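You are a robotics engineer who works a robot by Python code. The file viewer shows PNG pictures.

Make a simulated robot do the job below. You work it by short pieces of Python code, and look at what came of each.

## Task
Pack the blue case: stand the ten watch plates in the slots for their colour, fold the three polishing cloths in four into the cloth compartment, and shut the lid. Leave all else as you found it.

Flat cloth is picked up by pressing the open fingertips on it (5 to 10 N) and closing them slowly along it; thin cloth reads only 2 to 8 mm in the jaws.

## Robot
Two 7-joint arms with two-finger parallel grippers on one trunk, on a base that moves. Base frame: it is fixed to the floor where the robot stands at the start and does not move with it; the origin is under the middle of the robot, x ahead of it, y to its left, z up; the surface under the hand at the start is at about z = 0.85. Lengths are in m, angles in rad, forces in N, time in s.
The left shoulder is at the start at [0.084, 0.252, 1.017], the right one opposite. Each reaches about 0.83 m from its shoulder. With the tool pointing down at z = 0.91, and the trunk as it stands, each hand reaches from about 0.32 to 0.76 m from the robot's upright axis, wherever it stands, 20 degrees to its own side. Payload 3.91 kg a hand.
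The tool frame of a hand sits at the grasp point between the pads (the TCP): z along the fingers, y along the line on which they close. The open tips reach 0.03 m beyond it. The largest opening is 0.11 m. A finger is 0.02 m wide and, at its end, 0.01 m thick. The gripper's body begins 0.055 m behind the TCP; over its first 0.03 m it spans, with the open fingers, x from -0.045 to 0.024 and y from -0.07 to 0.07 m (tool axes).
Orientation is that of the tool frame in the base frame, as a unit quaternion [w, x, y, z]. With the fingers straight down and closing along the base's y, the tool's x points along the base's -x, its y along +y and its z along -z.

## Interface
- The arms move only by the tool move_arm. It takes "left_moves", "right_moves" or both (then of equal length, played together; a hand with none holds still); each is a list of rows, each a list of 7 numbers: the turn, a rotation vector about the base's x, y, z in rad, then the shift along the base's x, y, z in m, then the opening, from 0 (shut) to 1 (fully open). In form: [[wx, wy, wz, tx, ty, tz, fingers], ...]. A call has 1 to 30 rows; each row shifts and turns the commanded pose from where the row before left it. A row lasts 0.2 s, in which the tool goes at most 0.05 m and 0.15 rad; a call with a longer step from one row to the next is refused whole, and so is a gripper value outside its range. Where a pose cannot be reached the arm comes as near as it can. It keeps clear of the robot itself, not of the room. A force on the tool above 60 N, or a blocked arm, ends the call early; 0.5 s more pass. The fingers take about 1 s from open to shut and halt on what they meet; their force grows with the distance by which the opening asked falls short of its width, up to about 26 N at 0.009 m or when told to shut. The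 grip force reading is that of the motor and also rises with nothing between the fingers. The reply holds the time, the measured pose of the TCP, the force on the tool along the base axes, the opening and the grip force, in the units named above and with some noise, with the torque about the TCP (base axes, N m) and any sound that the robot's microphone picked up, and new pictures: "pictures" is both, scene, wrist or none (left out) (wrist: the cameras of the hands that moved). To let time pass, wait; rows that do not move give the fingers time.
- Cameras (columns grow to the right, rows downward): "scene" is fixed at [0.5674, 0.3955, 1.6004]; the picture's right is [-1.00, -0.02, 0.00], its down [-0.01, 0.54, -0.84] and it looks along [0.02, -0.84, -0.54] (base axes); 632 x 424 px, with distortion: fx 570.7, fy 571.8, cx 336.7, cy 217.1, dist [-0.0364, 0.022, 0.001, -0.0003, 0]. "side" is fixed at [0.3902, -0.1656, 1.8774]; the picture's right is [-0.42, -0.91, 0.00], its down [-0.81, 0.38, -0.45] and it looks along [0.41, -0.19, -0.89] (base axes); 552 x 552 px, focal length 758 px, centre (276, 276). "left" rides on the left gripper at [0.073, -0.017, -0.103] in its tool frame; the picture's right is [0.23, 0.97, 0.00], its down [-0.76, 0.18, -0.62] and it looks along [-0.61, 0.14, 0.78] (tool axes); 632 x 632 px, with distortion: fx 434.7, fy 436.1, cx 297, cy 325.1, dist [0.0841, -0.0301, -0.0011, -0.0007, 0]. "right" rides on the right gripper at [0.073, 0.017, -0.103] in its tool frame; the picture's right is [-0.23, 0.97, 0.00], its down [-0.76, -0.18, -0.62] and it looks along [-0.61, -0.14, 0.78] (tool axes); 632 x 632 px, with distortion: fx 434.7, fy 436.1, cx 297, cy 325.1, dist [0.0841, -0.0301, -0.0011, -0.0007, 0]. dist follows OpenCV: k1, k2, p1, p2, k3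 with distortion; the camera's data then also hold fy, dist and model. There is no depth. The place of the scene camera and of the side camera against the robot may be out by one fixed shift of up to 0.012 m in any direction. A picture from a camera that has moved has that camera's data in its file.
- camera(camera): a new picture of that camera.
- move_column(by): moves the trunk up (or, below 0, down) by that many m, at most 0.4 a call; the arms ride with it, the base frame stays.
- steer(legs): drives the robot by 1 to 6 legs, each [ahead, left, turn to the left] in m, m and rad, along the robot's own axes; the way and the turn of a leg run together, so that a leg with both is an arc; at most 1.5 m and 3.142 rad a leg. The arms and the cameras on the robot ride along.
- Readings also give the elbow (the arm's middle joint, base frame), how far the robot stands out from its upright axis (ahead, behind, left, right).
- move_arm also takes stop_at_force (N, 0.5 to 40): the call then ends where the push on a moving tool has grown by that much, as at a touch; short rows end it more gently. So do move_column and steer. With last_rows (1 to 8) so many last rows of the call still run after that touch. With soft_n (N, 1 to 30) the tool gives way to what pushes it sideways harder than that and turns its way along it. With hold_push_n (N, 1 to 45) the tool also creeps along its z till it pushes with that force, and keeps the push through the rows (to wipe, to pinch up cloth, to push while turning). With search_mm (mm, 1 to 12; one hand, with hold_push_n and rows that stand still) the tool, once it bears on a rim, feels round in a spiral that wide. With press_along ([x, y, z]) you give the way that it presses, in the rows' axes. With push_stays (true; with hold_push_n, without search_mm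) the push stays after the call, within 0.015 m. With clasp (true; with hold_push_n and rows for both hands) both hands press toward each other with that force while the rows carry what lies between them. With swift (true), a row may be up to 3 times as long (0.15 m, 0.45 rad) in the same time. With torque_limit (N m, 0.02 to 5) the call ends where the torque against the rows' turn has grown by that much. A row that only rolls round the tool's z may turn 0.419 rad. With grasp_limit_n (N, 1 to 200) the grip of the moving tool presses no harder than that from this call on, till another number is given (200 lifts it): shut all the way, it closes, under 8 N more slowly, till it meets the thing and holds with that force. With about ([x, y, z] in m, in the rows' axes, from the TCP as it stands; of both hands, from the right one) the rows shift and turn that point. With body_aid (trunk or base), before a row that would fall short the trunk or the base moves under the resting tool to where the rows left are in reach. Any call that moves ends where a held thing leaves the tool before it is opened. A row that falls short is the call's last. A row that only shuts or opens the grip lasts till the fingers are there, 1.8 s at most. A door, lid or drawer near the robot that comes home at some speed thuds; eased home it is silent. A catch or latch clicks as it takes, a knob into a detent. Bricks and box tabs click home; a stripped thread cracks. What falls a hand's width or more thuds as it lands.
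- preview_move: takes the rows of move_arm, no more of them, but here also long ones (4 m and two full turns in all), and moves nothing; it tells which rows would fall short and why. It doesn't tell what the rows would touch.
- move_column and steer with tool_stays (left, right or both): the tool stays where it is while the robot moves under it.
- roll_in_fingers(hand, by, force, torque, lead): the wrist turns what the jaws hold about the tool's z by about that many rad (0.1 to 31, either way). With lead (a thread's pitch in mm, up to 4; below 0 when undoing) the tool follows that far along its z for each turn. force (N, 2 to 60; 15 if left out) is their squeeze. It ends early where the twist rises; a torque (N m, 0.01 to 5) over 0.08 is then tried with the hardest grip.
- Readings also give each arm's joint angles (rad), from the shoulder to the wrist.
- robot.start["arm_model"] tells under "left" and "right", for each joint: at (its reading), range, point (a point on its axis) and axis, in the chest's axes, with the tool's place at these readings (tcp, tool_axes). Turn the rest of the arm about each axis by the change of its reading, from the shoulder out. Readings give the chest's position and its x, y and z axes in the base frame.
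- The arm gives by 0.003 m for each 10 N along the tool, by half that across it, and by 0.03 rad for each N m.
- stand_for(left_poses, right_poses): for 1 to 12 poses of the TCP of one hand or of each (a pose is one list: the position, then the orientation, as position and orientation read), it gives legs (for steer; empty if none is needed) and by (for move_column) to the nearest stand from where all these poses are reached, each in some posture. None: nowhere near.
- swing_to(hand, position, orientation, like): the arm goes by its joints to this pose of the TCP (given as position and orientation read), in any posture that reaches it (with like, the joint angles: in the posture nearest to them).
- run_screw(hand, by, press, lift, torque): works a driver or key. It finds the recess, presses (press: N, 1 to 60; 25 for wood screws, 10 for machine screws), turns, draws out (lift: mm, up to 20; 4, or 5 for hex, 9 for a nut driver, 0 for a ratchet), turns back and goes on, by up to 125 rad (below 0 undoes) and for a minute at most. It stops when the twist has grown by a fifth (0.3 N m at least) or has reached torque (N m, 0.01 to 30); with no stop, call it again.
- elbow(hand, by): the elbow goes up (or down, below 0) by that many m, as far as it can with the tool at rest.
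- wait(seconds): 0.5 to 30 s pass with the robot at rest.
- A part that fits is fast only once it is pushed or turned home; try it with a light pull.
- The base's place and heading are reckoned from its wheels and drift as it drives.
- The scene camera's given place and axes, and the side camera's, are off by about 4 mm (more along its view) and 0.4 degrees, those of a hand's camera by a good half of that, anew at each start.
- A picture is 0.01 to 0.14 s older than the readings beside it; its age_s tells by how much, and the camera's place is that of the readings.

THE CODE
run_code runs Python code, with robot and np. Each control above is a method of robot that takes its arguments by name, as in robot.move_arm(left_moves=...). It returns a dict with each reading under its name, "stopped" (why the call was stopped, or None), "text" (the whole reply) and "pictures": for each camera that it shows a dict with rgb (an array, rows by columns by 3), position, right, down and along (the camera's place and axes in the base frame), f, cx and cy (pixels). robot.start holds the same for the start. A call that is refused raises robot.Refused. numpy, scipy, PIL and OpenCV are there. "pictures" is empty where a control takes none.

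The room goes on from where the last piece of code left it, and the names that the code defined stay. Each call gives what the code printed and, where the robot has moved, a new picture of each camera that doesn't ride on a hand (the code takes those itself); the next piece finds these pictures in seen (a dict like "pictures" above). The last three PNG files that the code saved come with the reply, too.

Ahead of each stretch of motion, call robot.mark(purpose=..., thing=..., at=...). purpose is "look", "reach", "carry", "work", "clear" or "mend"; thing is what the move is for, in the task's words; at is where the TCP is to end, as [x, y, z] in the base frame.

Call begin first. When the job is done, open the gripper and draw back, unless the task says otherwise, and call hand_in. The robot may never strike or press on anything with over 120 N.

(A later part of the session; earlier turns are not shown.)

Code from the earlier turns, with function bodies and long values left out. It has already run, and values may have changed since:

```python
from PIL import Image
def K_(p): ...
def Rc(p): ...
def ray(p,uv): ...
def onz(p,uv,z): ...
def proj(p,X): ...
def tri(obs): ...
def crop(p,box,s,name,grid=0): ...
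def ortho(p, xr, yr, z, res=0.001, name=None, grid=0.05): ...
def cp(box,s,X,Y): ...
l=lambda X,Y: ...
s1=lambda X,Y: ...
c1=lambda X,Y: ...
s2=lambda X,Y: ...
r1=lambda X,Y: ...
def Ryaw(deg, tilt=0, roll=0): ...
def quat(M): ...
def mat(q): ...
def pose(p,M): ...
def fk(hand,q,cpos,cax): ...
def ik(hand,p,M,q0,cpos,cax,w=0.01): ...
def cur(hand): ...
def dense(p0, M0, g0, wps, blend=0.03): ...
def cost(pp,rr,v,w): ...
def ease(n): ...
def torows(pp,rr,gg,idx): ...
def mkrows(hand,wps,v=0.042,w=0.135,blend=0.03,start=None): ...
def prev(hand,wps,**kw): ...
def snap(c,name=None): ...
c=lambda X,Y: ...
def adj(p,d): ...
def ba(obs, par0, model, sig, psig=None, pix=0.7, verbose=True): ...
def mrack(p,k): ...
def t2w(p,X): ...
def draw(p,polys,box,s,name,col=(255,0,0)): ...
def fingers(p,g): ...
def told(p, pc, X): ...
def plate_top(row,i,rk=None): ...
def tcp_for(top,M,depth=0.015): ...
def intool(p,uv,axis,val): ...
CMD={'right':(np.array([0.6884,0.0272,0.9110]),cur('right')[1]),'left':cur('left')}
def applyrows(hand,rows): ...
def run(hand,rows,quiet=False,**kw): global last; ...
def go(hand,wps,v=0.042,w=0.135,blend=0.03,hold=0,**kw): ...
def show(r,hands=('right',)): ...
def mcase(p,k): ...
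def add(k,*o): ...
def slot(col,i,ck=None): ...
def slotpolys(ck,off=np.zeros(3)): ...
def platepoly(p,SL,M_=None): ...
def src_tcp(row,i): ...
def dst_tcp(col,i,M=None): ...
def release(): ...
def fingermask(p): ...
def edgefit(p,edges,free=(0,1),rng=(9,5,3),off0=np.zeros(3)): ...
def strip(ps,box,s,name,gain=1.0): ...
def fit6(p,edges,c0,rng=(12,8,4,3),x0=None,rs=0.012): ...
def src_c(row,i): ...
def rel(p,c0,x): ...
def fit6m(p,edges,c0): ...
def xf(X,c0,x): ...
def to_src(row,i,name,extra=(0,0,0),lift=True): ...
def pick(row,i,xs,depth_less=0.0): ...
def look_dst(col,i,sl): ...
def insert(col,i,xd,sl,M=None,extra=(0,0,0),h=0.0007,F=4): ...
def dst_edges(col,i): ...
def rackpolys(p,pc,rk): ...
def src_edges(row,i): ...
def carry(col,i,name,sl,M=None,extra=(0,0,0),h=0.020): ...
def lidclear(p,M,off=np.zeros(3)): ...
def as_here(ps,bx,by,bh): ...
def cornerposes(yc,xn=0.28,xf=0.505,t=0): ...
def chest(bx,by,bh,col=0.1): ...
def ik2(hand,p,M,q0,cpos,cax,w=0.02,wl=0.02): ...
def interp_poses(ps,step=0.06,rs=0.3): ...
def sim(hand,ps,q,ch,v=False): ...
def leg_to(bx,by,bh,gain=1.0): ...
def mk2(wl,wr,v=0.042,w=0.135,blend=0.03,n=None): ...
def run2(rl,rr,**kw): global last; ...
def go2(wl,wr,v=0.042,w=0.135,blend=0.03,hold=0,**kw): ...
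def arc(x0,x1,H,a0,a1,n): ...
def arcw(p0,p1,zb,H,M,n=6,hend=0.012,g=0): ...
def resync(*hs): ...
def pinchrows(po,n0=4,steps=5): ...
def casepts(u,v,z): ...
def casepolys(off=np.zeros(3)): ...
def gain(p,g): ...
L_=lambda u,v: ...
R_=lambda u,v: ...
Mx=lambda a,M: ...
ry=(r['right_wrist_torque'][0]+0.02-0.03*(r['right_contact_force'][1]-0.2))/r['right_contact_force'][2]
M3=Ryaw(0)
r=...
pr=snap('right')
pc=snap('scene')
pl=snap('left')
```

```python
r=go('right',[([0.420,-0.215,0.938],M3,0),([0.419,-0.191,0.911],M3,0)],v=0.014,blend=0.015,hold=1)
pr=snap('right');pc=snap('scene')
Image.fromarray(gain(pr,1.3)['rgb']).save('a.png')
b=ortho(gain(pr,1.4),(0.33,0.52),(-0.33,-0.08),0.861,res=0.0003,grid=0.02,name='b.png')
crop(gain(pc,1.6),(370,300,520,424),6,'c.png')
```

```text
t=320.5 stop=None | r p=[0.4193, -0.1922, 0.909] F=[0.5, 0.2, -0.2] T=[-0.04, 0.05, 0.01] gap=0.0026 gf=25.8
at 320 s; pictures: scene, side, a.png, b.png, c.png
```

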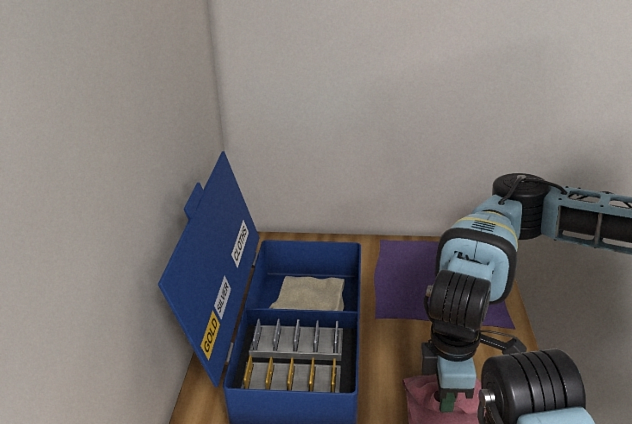

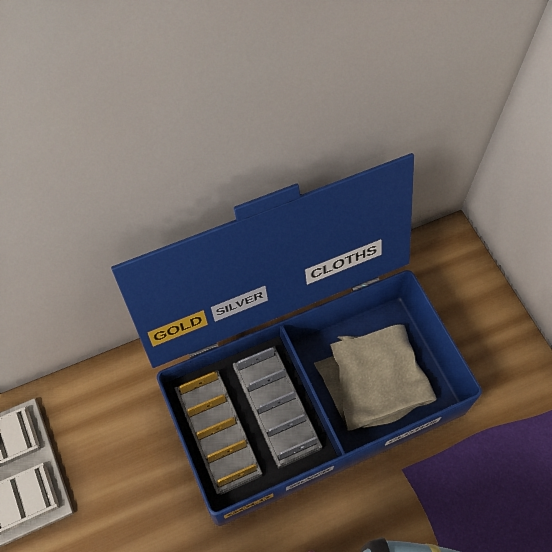

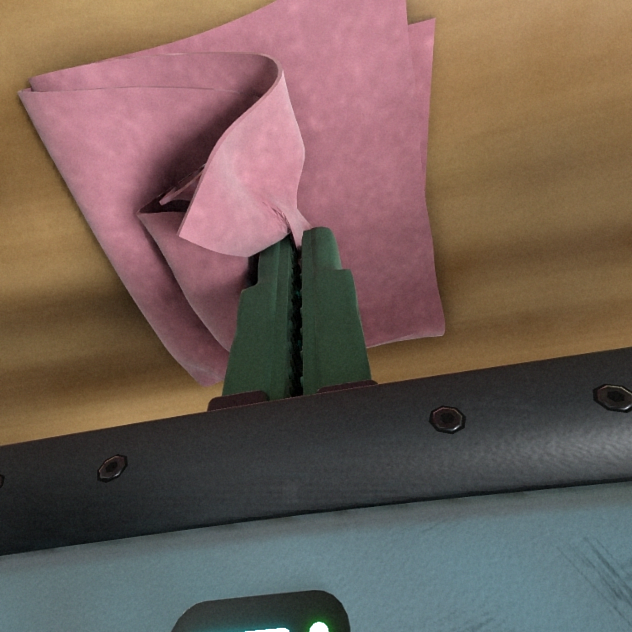

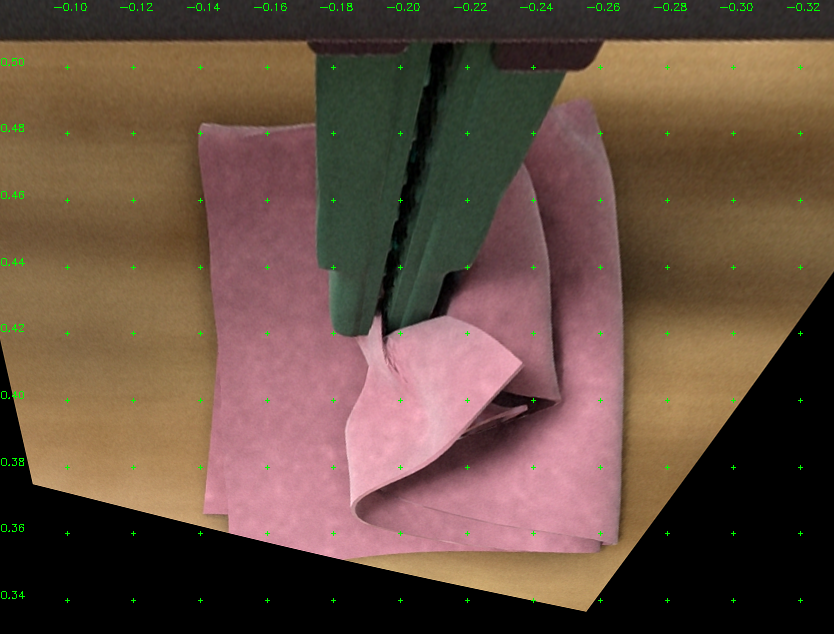

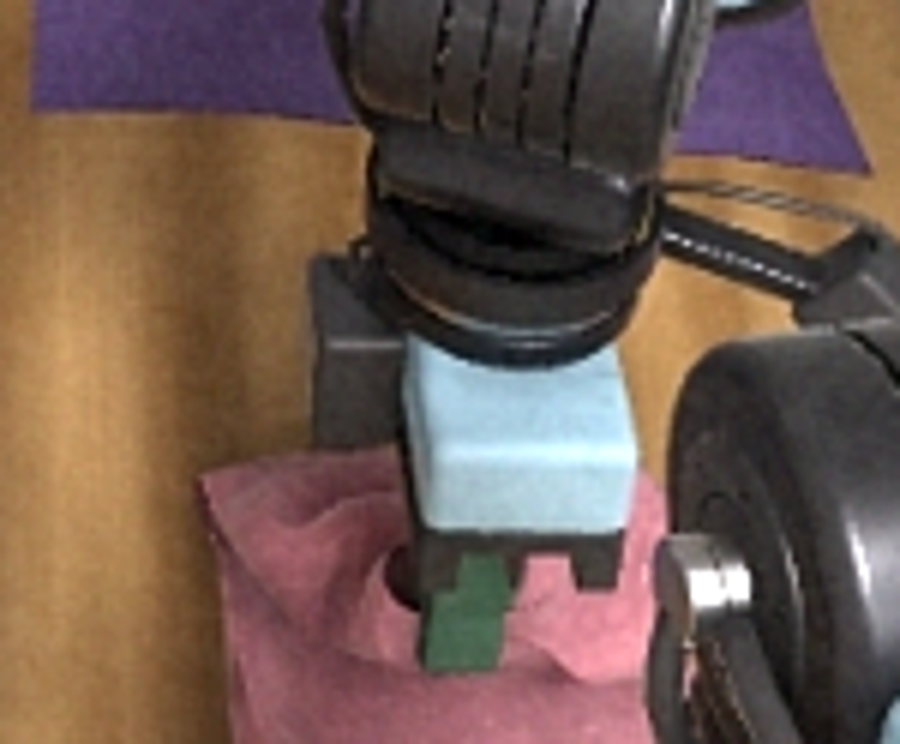

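```python
robot.mark(purpose='clear',thing='pink polishing cloth',at=[0.42,-0.20,0.975])
r=run('right',[[0,0,0,0,0,-0.004,0.0],[0,0,0,0,0,0,0.22]])
r=go('right',[([0.419,-0.145,0.907],M3,0.22),([0.419,-0.135,0.945],M3,0.3),([0.420,-0.215,0.975],M3,0.345)],v=0.018,blend=0.012,hold=1)
pr=snap('right');pc=snap('scene')
Image.fromarray(gain(pr,1.3)['rgb']).save('a.png')
b=ortho(gain(pr,1.4),(0.33,0.52),(-0.33,-0.08),0.861,res=0.0003,grid=0.02,name='b.png')
crop(gain(pc,1.6),(370,300,520,424),6,'c.png')
```

```text
t=321.1 stop=None | r p=[0.4192, -0.192, 0.9053] F=[0.4, -0.2, 0.0] T=[0.04, 0.06, 0.01] gap=0.0243 gf=0.1
t=323.9 stop=None | r p=[0.4194, -0.2164, 0.9729] F=[0.4, 0.0, -0.2] T=[0.01, 0.06, 0.01] gap=0.0371 gf=0.0
at 324 s; pictures: scene, side, a.png, b.png, c.png
```

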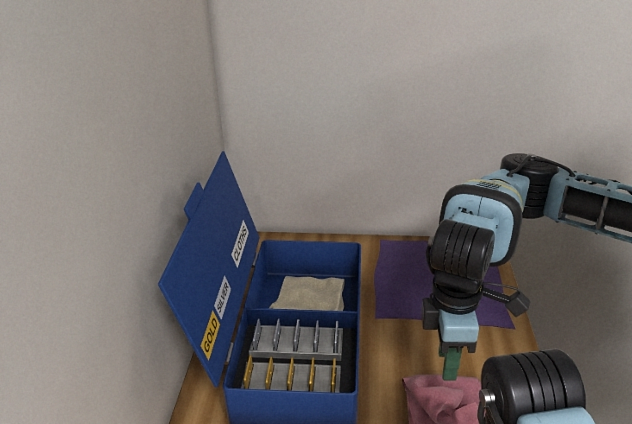

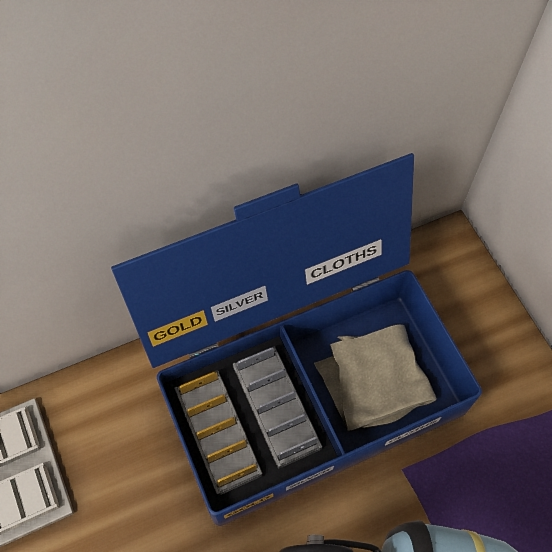

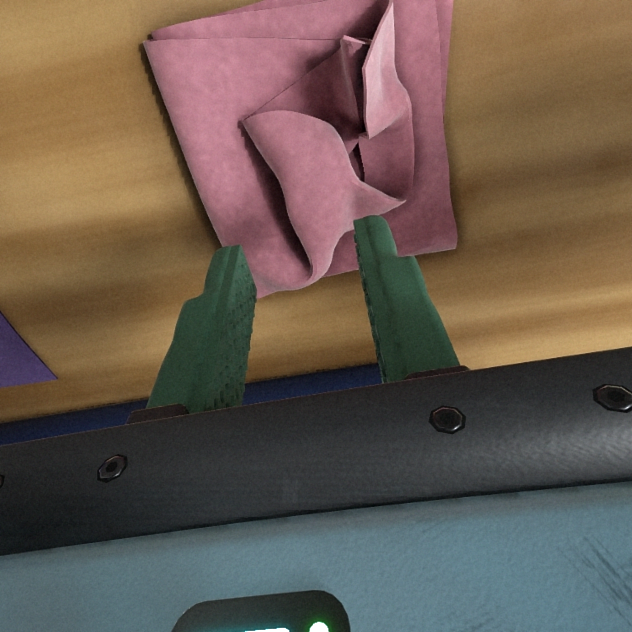

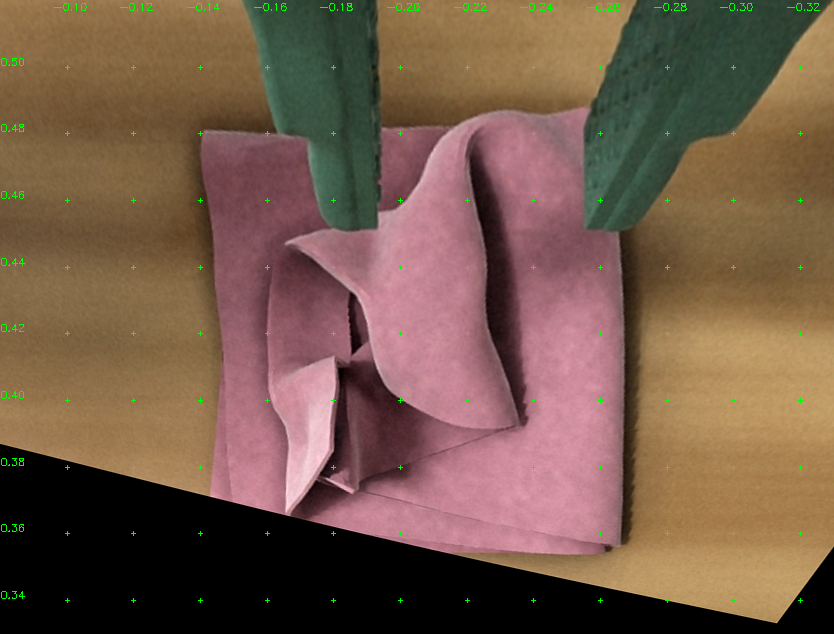

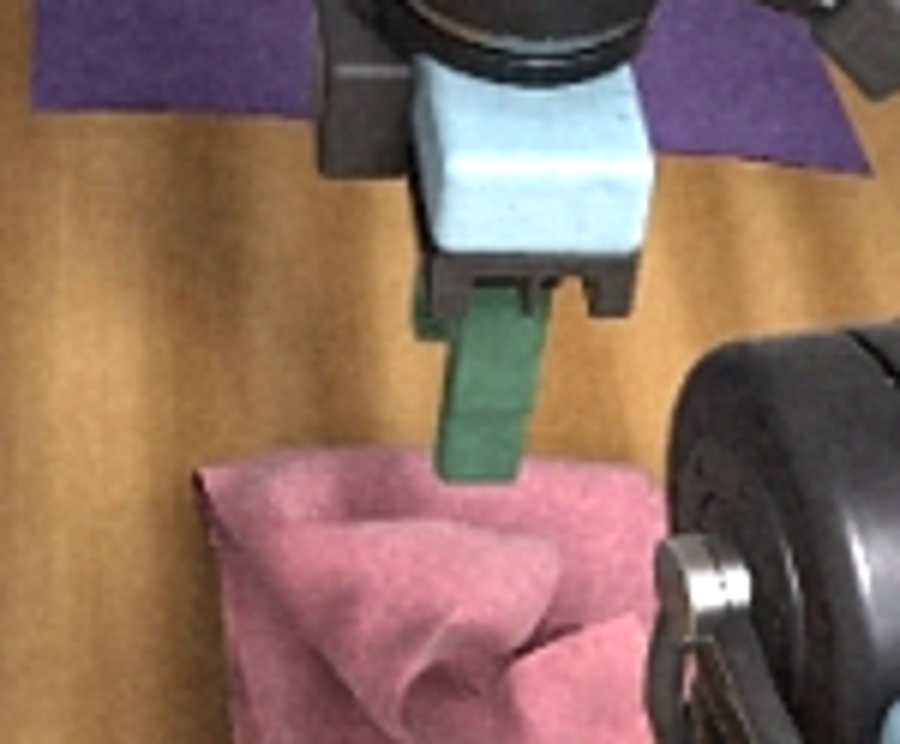

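```python
M4=Mx(0.075,Ryaw(0))
robot.mark(purpose='reach',thing='pink polishing cloth, second crease',at=[0.420,-0.254,0.89])
r=go('right',[([0.420,-0.260,0.94],M4,0.18),([0.420,-0.261,0.902],M4,0.18)],v=0.022,blend=0.015,hold=1)
pr=snap('right')
crop(gain(pr,1.3),(150,30,500,400),3,'a.png')
b=ortho(gain(pr,1.4),(0.34,0.50),(-0.30,-0.16),0.865,res=0.0002,grid=0.01,name='b.png')
```

```text
t=325.5 stop=None | r p=[0.42, -0.2618, 0.9] F=[0.3, 0.3, -0.1] T=[-0.02, 0.04, 0.02] gap=0.0198 gf=0.1
at 326 s; pictures: scene, side, a.png, b.png
```

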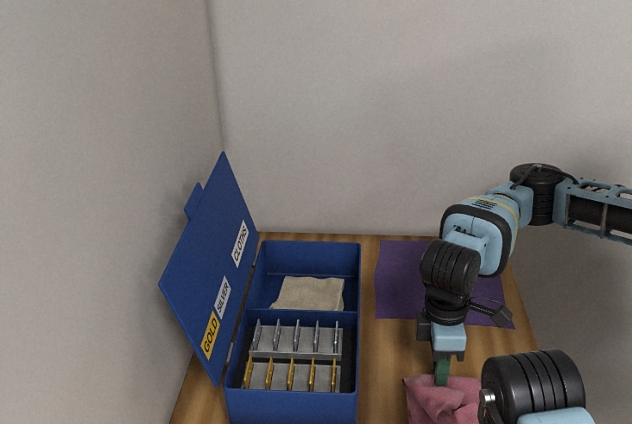

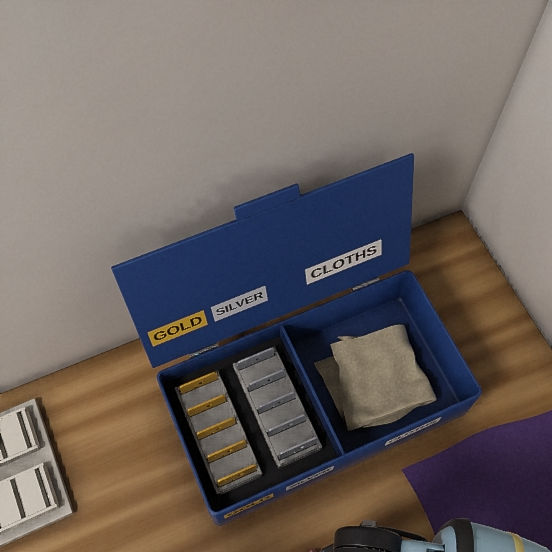

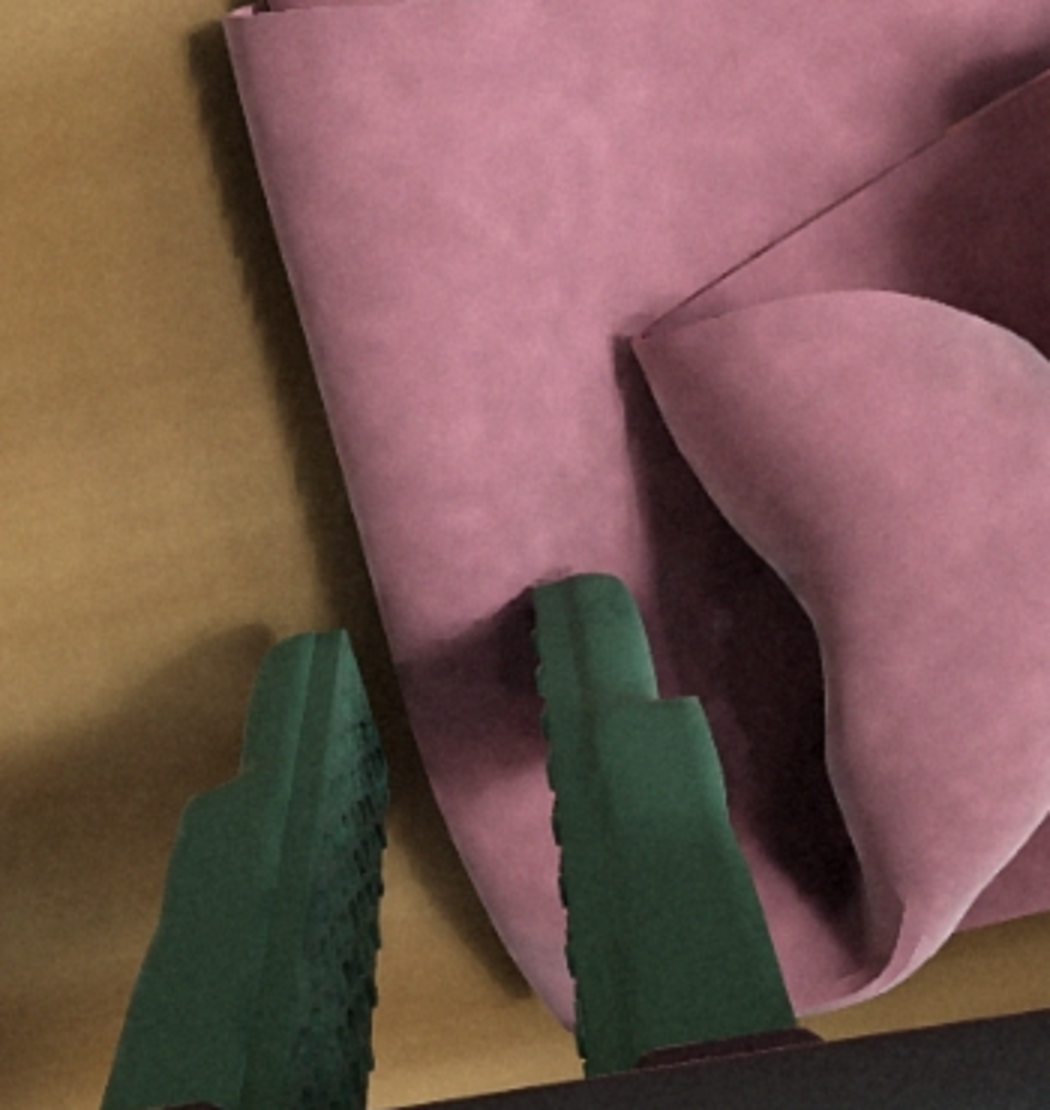

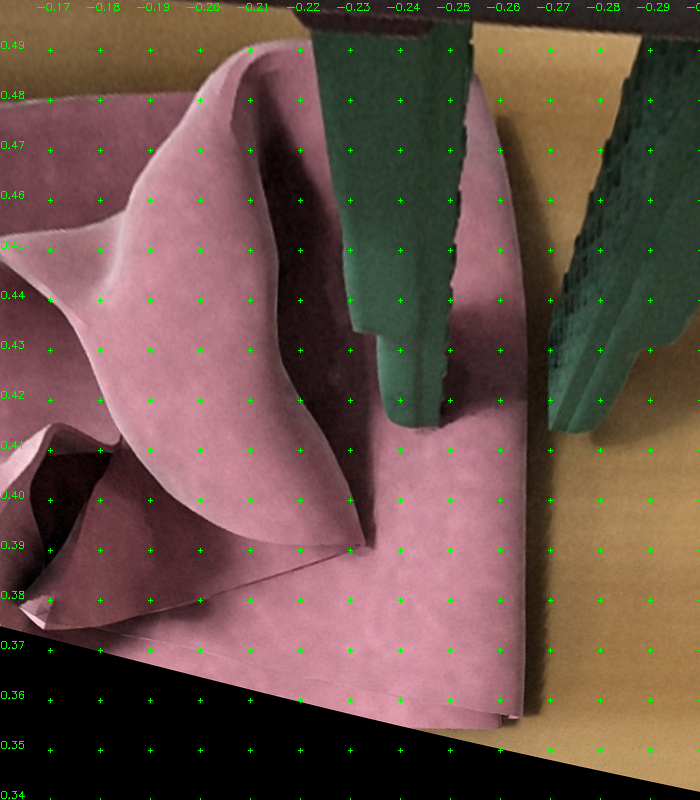

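```python
r=run('right',[[0,0,0,0,0.004,-0.002,0.23],[0,0,0,0,0.0037,-0.003,0.275]])
r=run('right',[[0,0,0,0,0,0,0.275]]*4,hold_push_n=8)
pr=snap('right')
crop(gain(pr,1.3),(150,30,500,400),3,'a.png')
```

```text
t=326.4 stop=None | r p=[0.4197, -0.2547, 0.8949] F=[0.4, -0.1, 0.0] T=[0.03, 0.04, 0.02] gap=0.0301 gf=0.1
resync [0.     0.0001 0.0088]
t=327.3 stop=None | r p=[0.42, -0.2534, 0.8882] F=[-0.8, -1.8, 8.2] T=[-0.01, 0.06, 0.01] gap=0.0298 gf=0.0
at 327 s; pictures: scene, side, a.png
```

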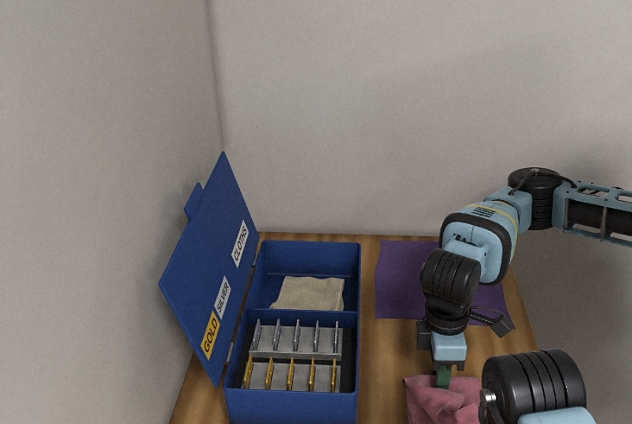

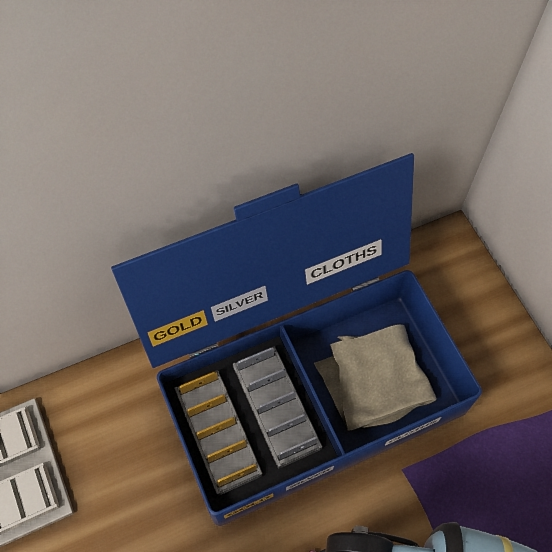

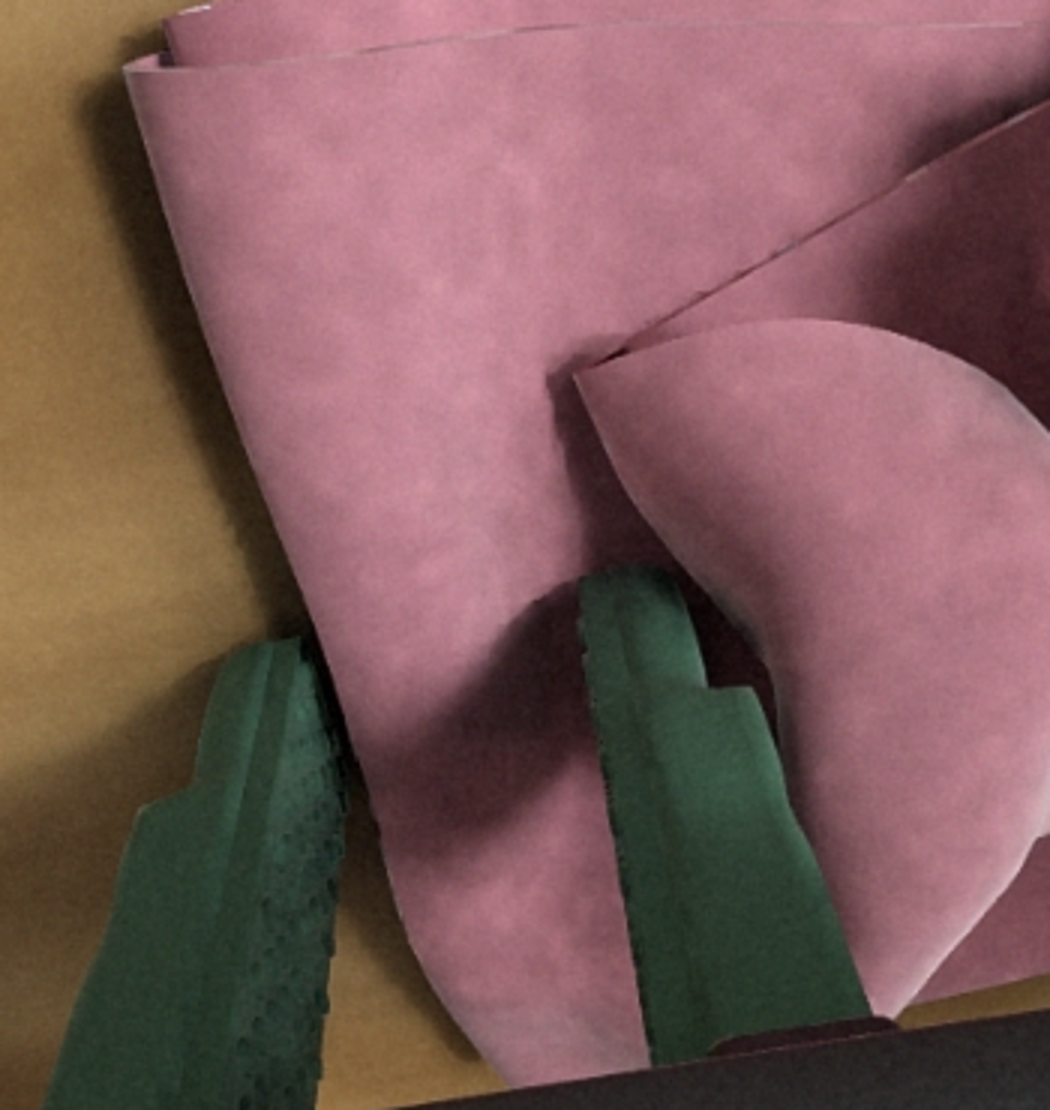

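```python
robot.mark(purpose='carry',thing='folded pink polishing cloth',at=[0.637,-0.47,0.92])
r=run('right',[[0,0,0,0,0,0,g] for g in (0.20,0.13,0.06,0.0)],hold_push_n=7)
CMD['right']=(cur('right')[0]-[0,0,0.002],CMD['right'][1])
r=run('right',[[0,0,0,0,0,0.002,0]]*2)
r=go('right',[([0.420,-0.243,0.93],M3,0)],v=0.016,hold=1)
pr=snap('right')
crop(gain(pr,1.3),(150,0,550,400),3,'a.png')
```

```text
resync [ 0.      0.0005 -0.0008]
t=329.2 stop=None | r p=[0.42, -0.2539, 0.889] F=[-0.1, -1.7, 7.9] T=[-0.01, 0.1, 0.02] gap=0.0102 gf=26.4
t=329.8 stop=None | r p=[0.4195, -0.2537, 0.8902] F=[0.7, 0.0, 1.4] T=[-0.04, 0.04, 0.01] gap=0.0099 gf=25.0
t=331.3 stop=None | r p=[0.4197, -0.2431, 0.9287] F=[0.3, 0.0, -0.5] T=[0.02, 0.04, 0.01] gap=0.0096 gf=23.9
at 331 s; pictures: scene, side, a.png
```

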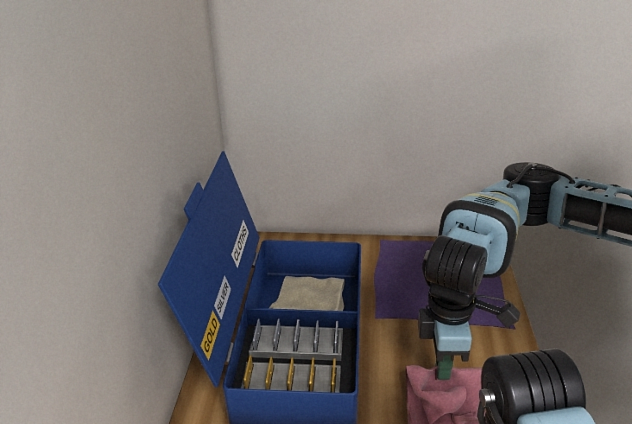

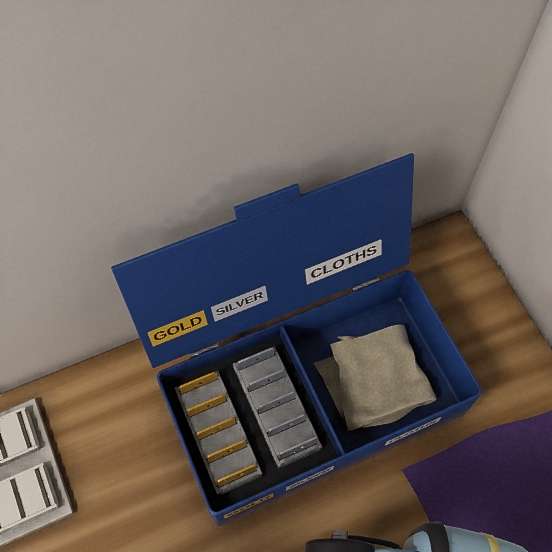

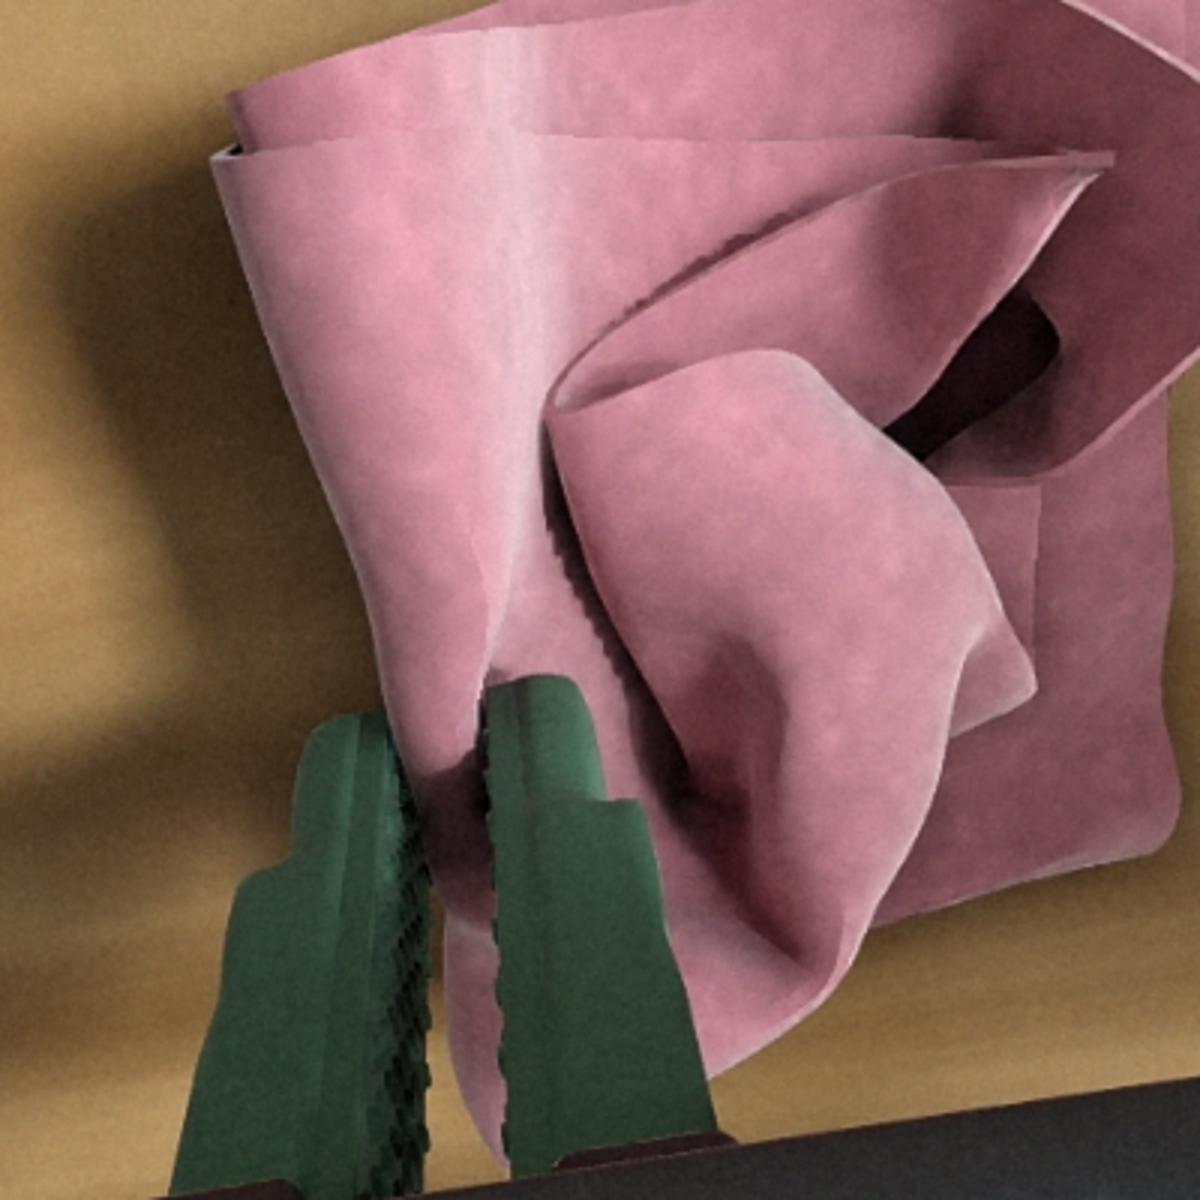

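```python
r=go('right',[([0.420,-0.222,0.975],M3,0),([0.420,-0.215,1.035],M3,0)],v=0.022,hold=2)
pr=snap('right');pc=snap('scene')
crop(gain(pr,1.3),(150,0,500,400),3,'a.png')
crop(gain(pc,1.6),(370,270,520,424),6,'c.png')
```

```text
t=333.0 stop=None | r p=[0.419, -0.2149, 1.0335] F=[0.4, 0.1, -0.5] T=[0.0, 0.06, 0.01] gap=0.0096 gf=23.9
at 333 s; pictures: scene, side, a.png, c.png
```

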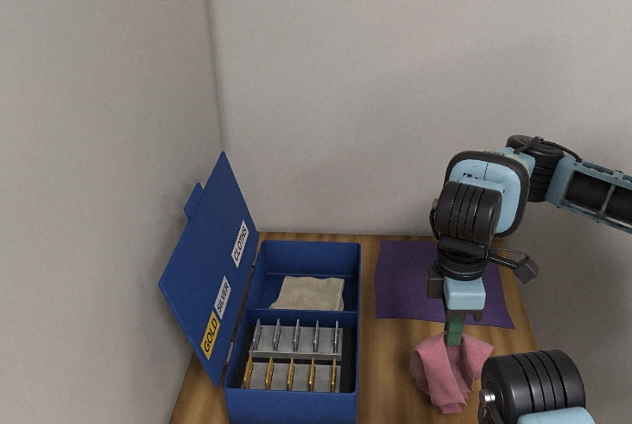

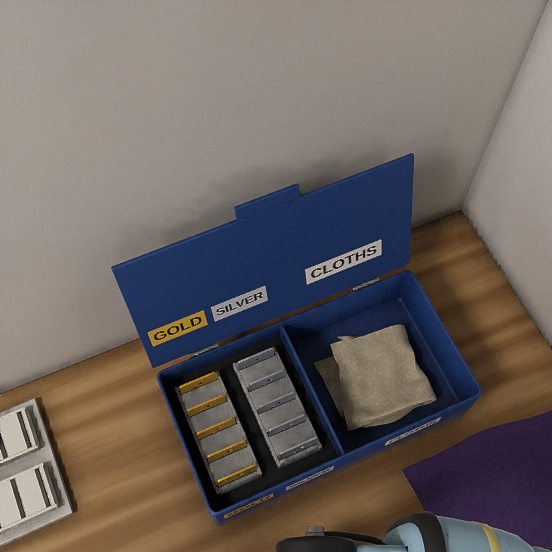

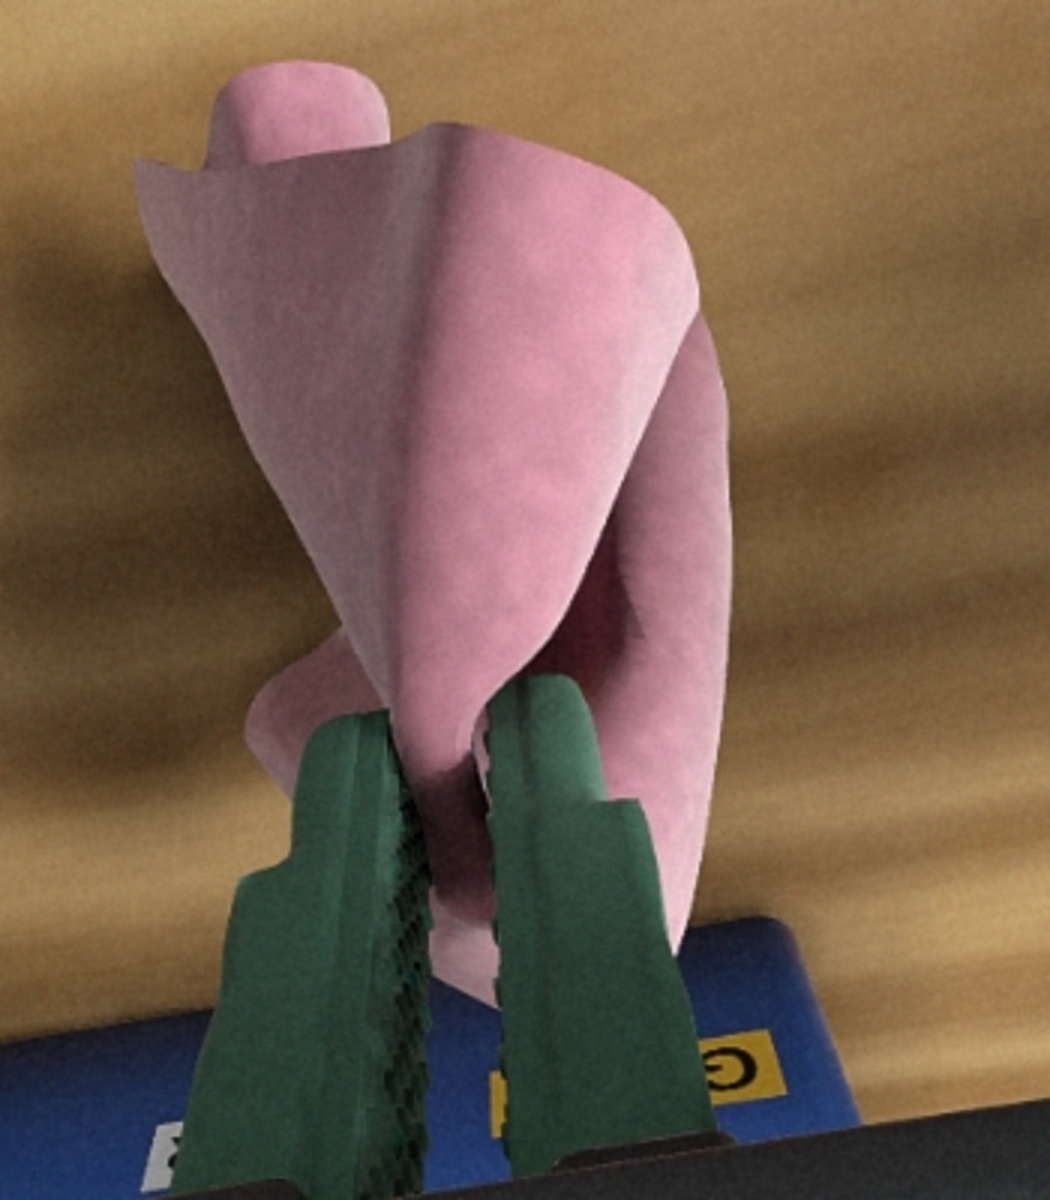

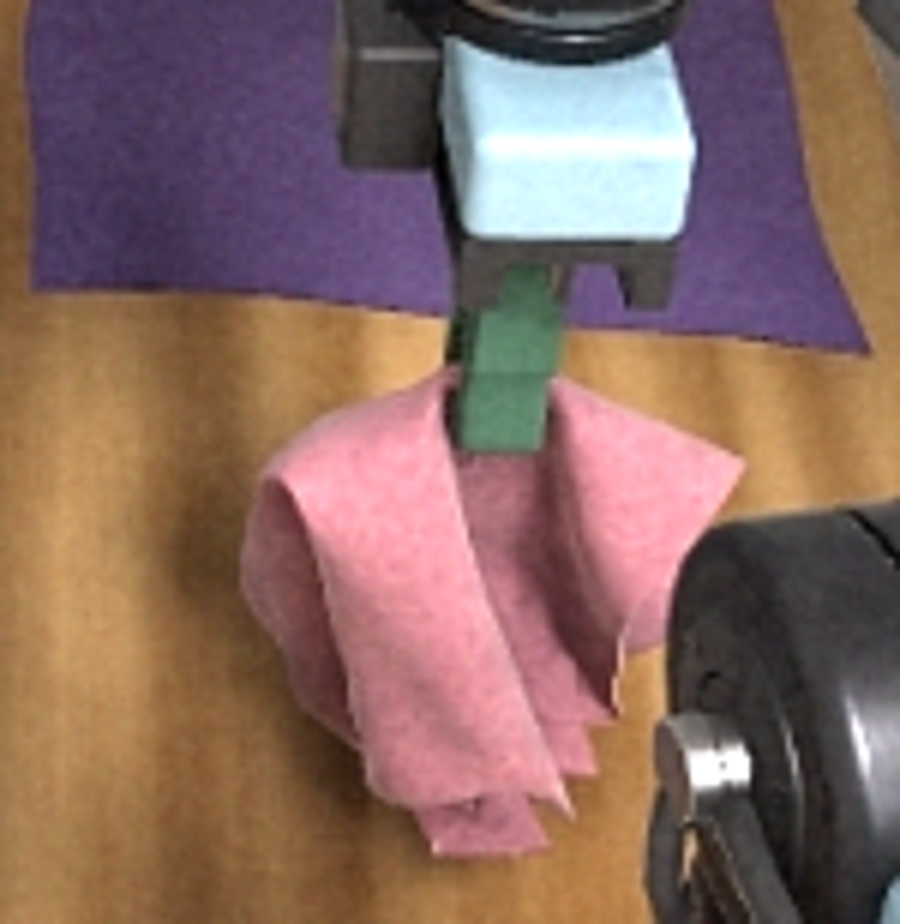

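```python
robot.mark(purpose='mend',thing='pink polishing cloth',at=[0.42,-0.262,0.902])
hr=0.8866
r=go('right',[([0.420,-0.14,1.03],M3,0),([0.420,-0.145,hr+0.108],M3,0),([0.420,-0.195,hr+0.078],M3,0),([0.420,-0.262,hr+0.016],M3,0)],v=0.018,blend=0.02,hold=1)
pr=snap('right');pc=snap('scene')
Image.fromarray(gain(pr,1.3)['rgb']).save('a.png')
crop(gain(pc,1.6),(370,300,520,424),6,'c.png')
```

```text
t=336.6 stop=None | r p=[0.4196, -0.2623, 0.9006] F=[0.1, 0.3, -0.2] T=[-0.02, 0.03, 0.02] gap=0.0096 gf=23.3
at 337 s; pictures: scene, side, a.png, c.png
```

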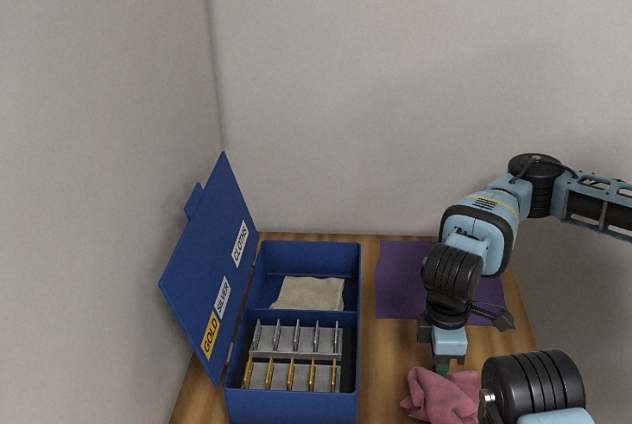

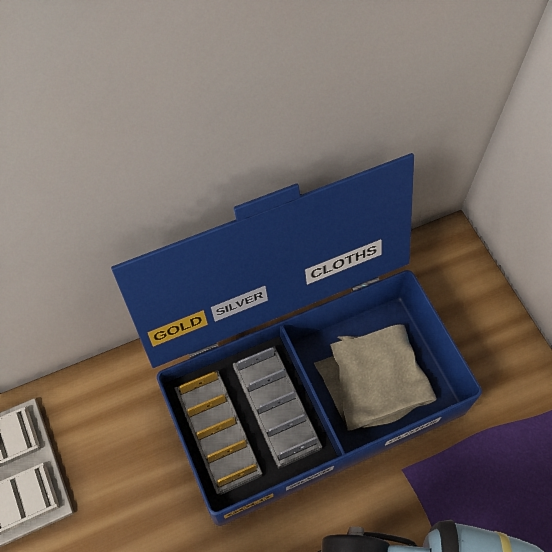

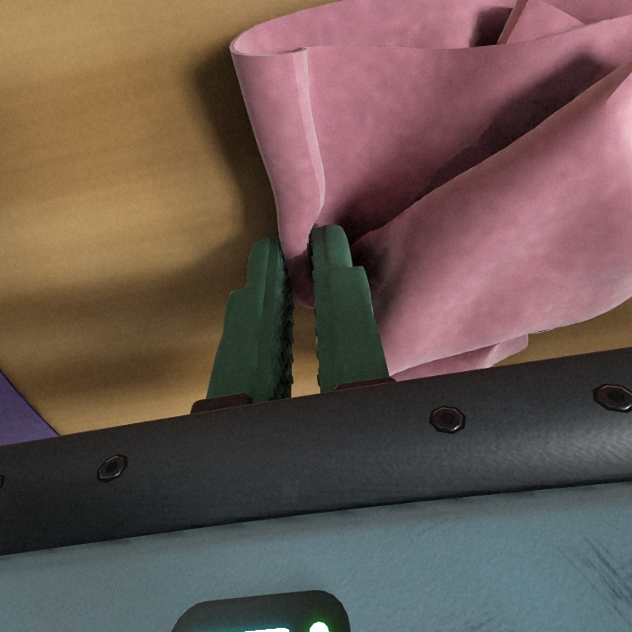

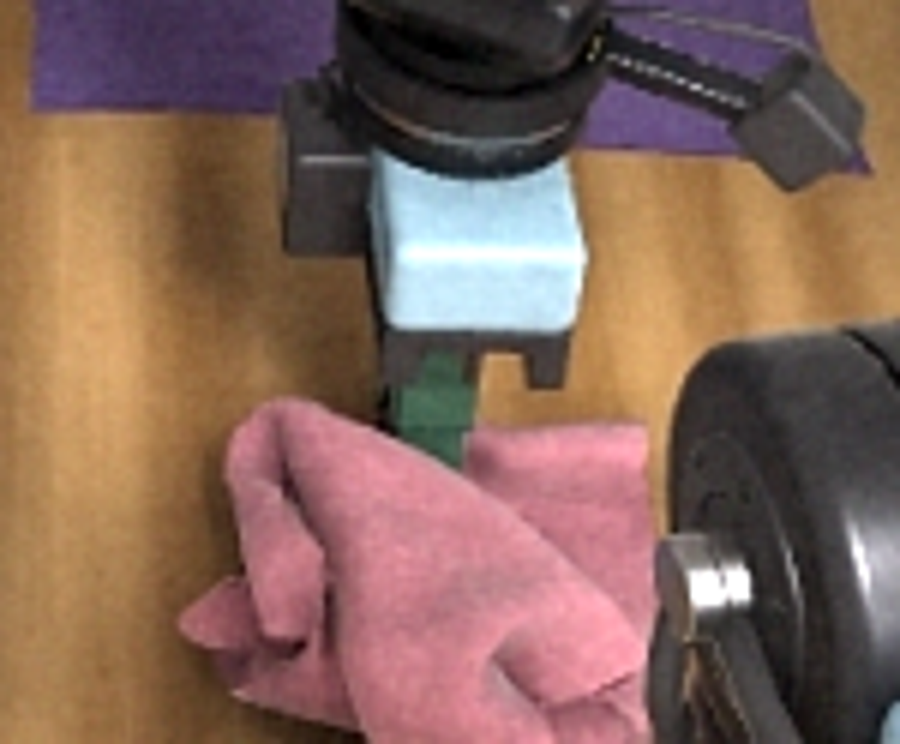

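```python
robot.mark(purpose='clear',thing='pink polishing cloth',at=[0.40,-0.23,0.99])
r=run('right',[[0,0,0,0,0,0,0.25]])
r=go('right',[([0.420,-0.272,0.94],M3,0.3),([0.405,-0.225,0.995],M3,0.5)],v=0.025,blend=0.02,hold=1)
pr=snap('right');pc=snap('scene')
Image.fromarray(gain(pr,1.3)['rgb']).save('a.png')
b=ortho(gain(pr,1.4),(0.31,0.53),(-0.32,-0.08),0.868,res=0.00025,grid=0.02,name='b.png')
crop(gain(pc,1.6),(370,300,520,424),6,'c.png')
```

```text
t=337.2 stop=None | r p=[0.4196, -0.2623, 0.9006] F=[0.1, 0.2, -0.2] T=[-0.02, 0.02, 0.02] gap=0.0275 gf=0.1
t=339.0 stop=None | r p=[0.4046, -0.2248, 0.9934] F=[0.1, 0.1, -0.2] T=[-0.01, 0.02, 0.02] gap=0.0550 gf=0.0
at 339 s; pictures: scene, side, a.png, b.png, c.png
```

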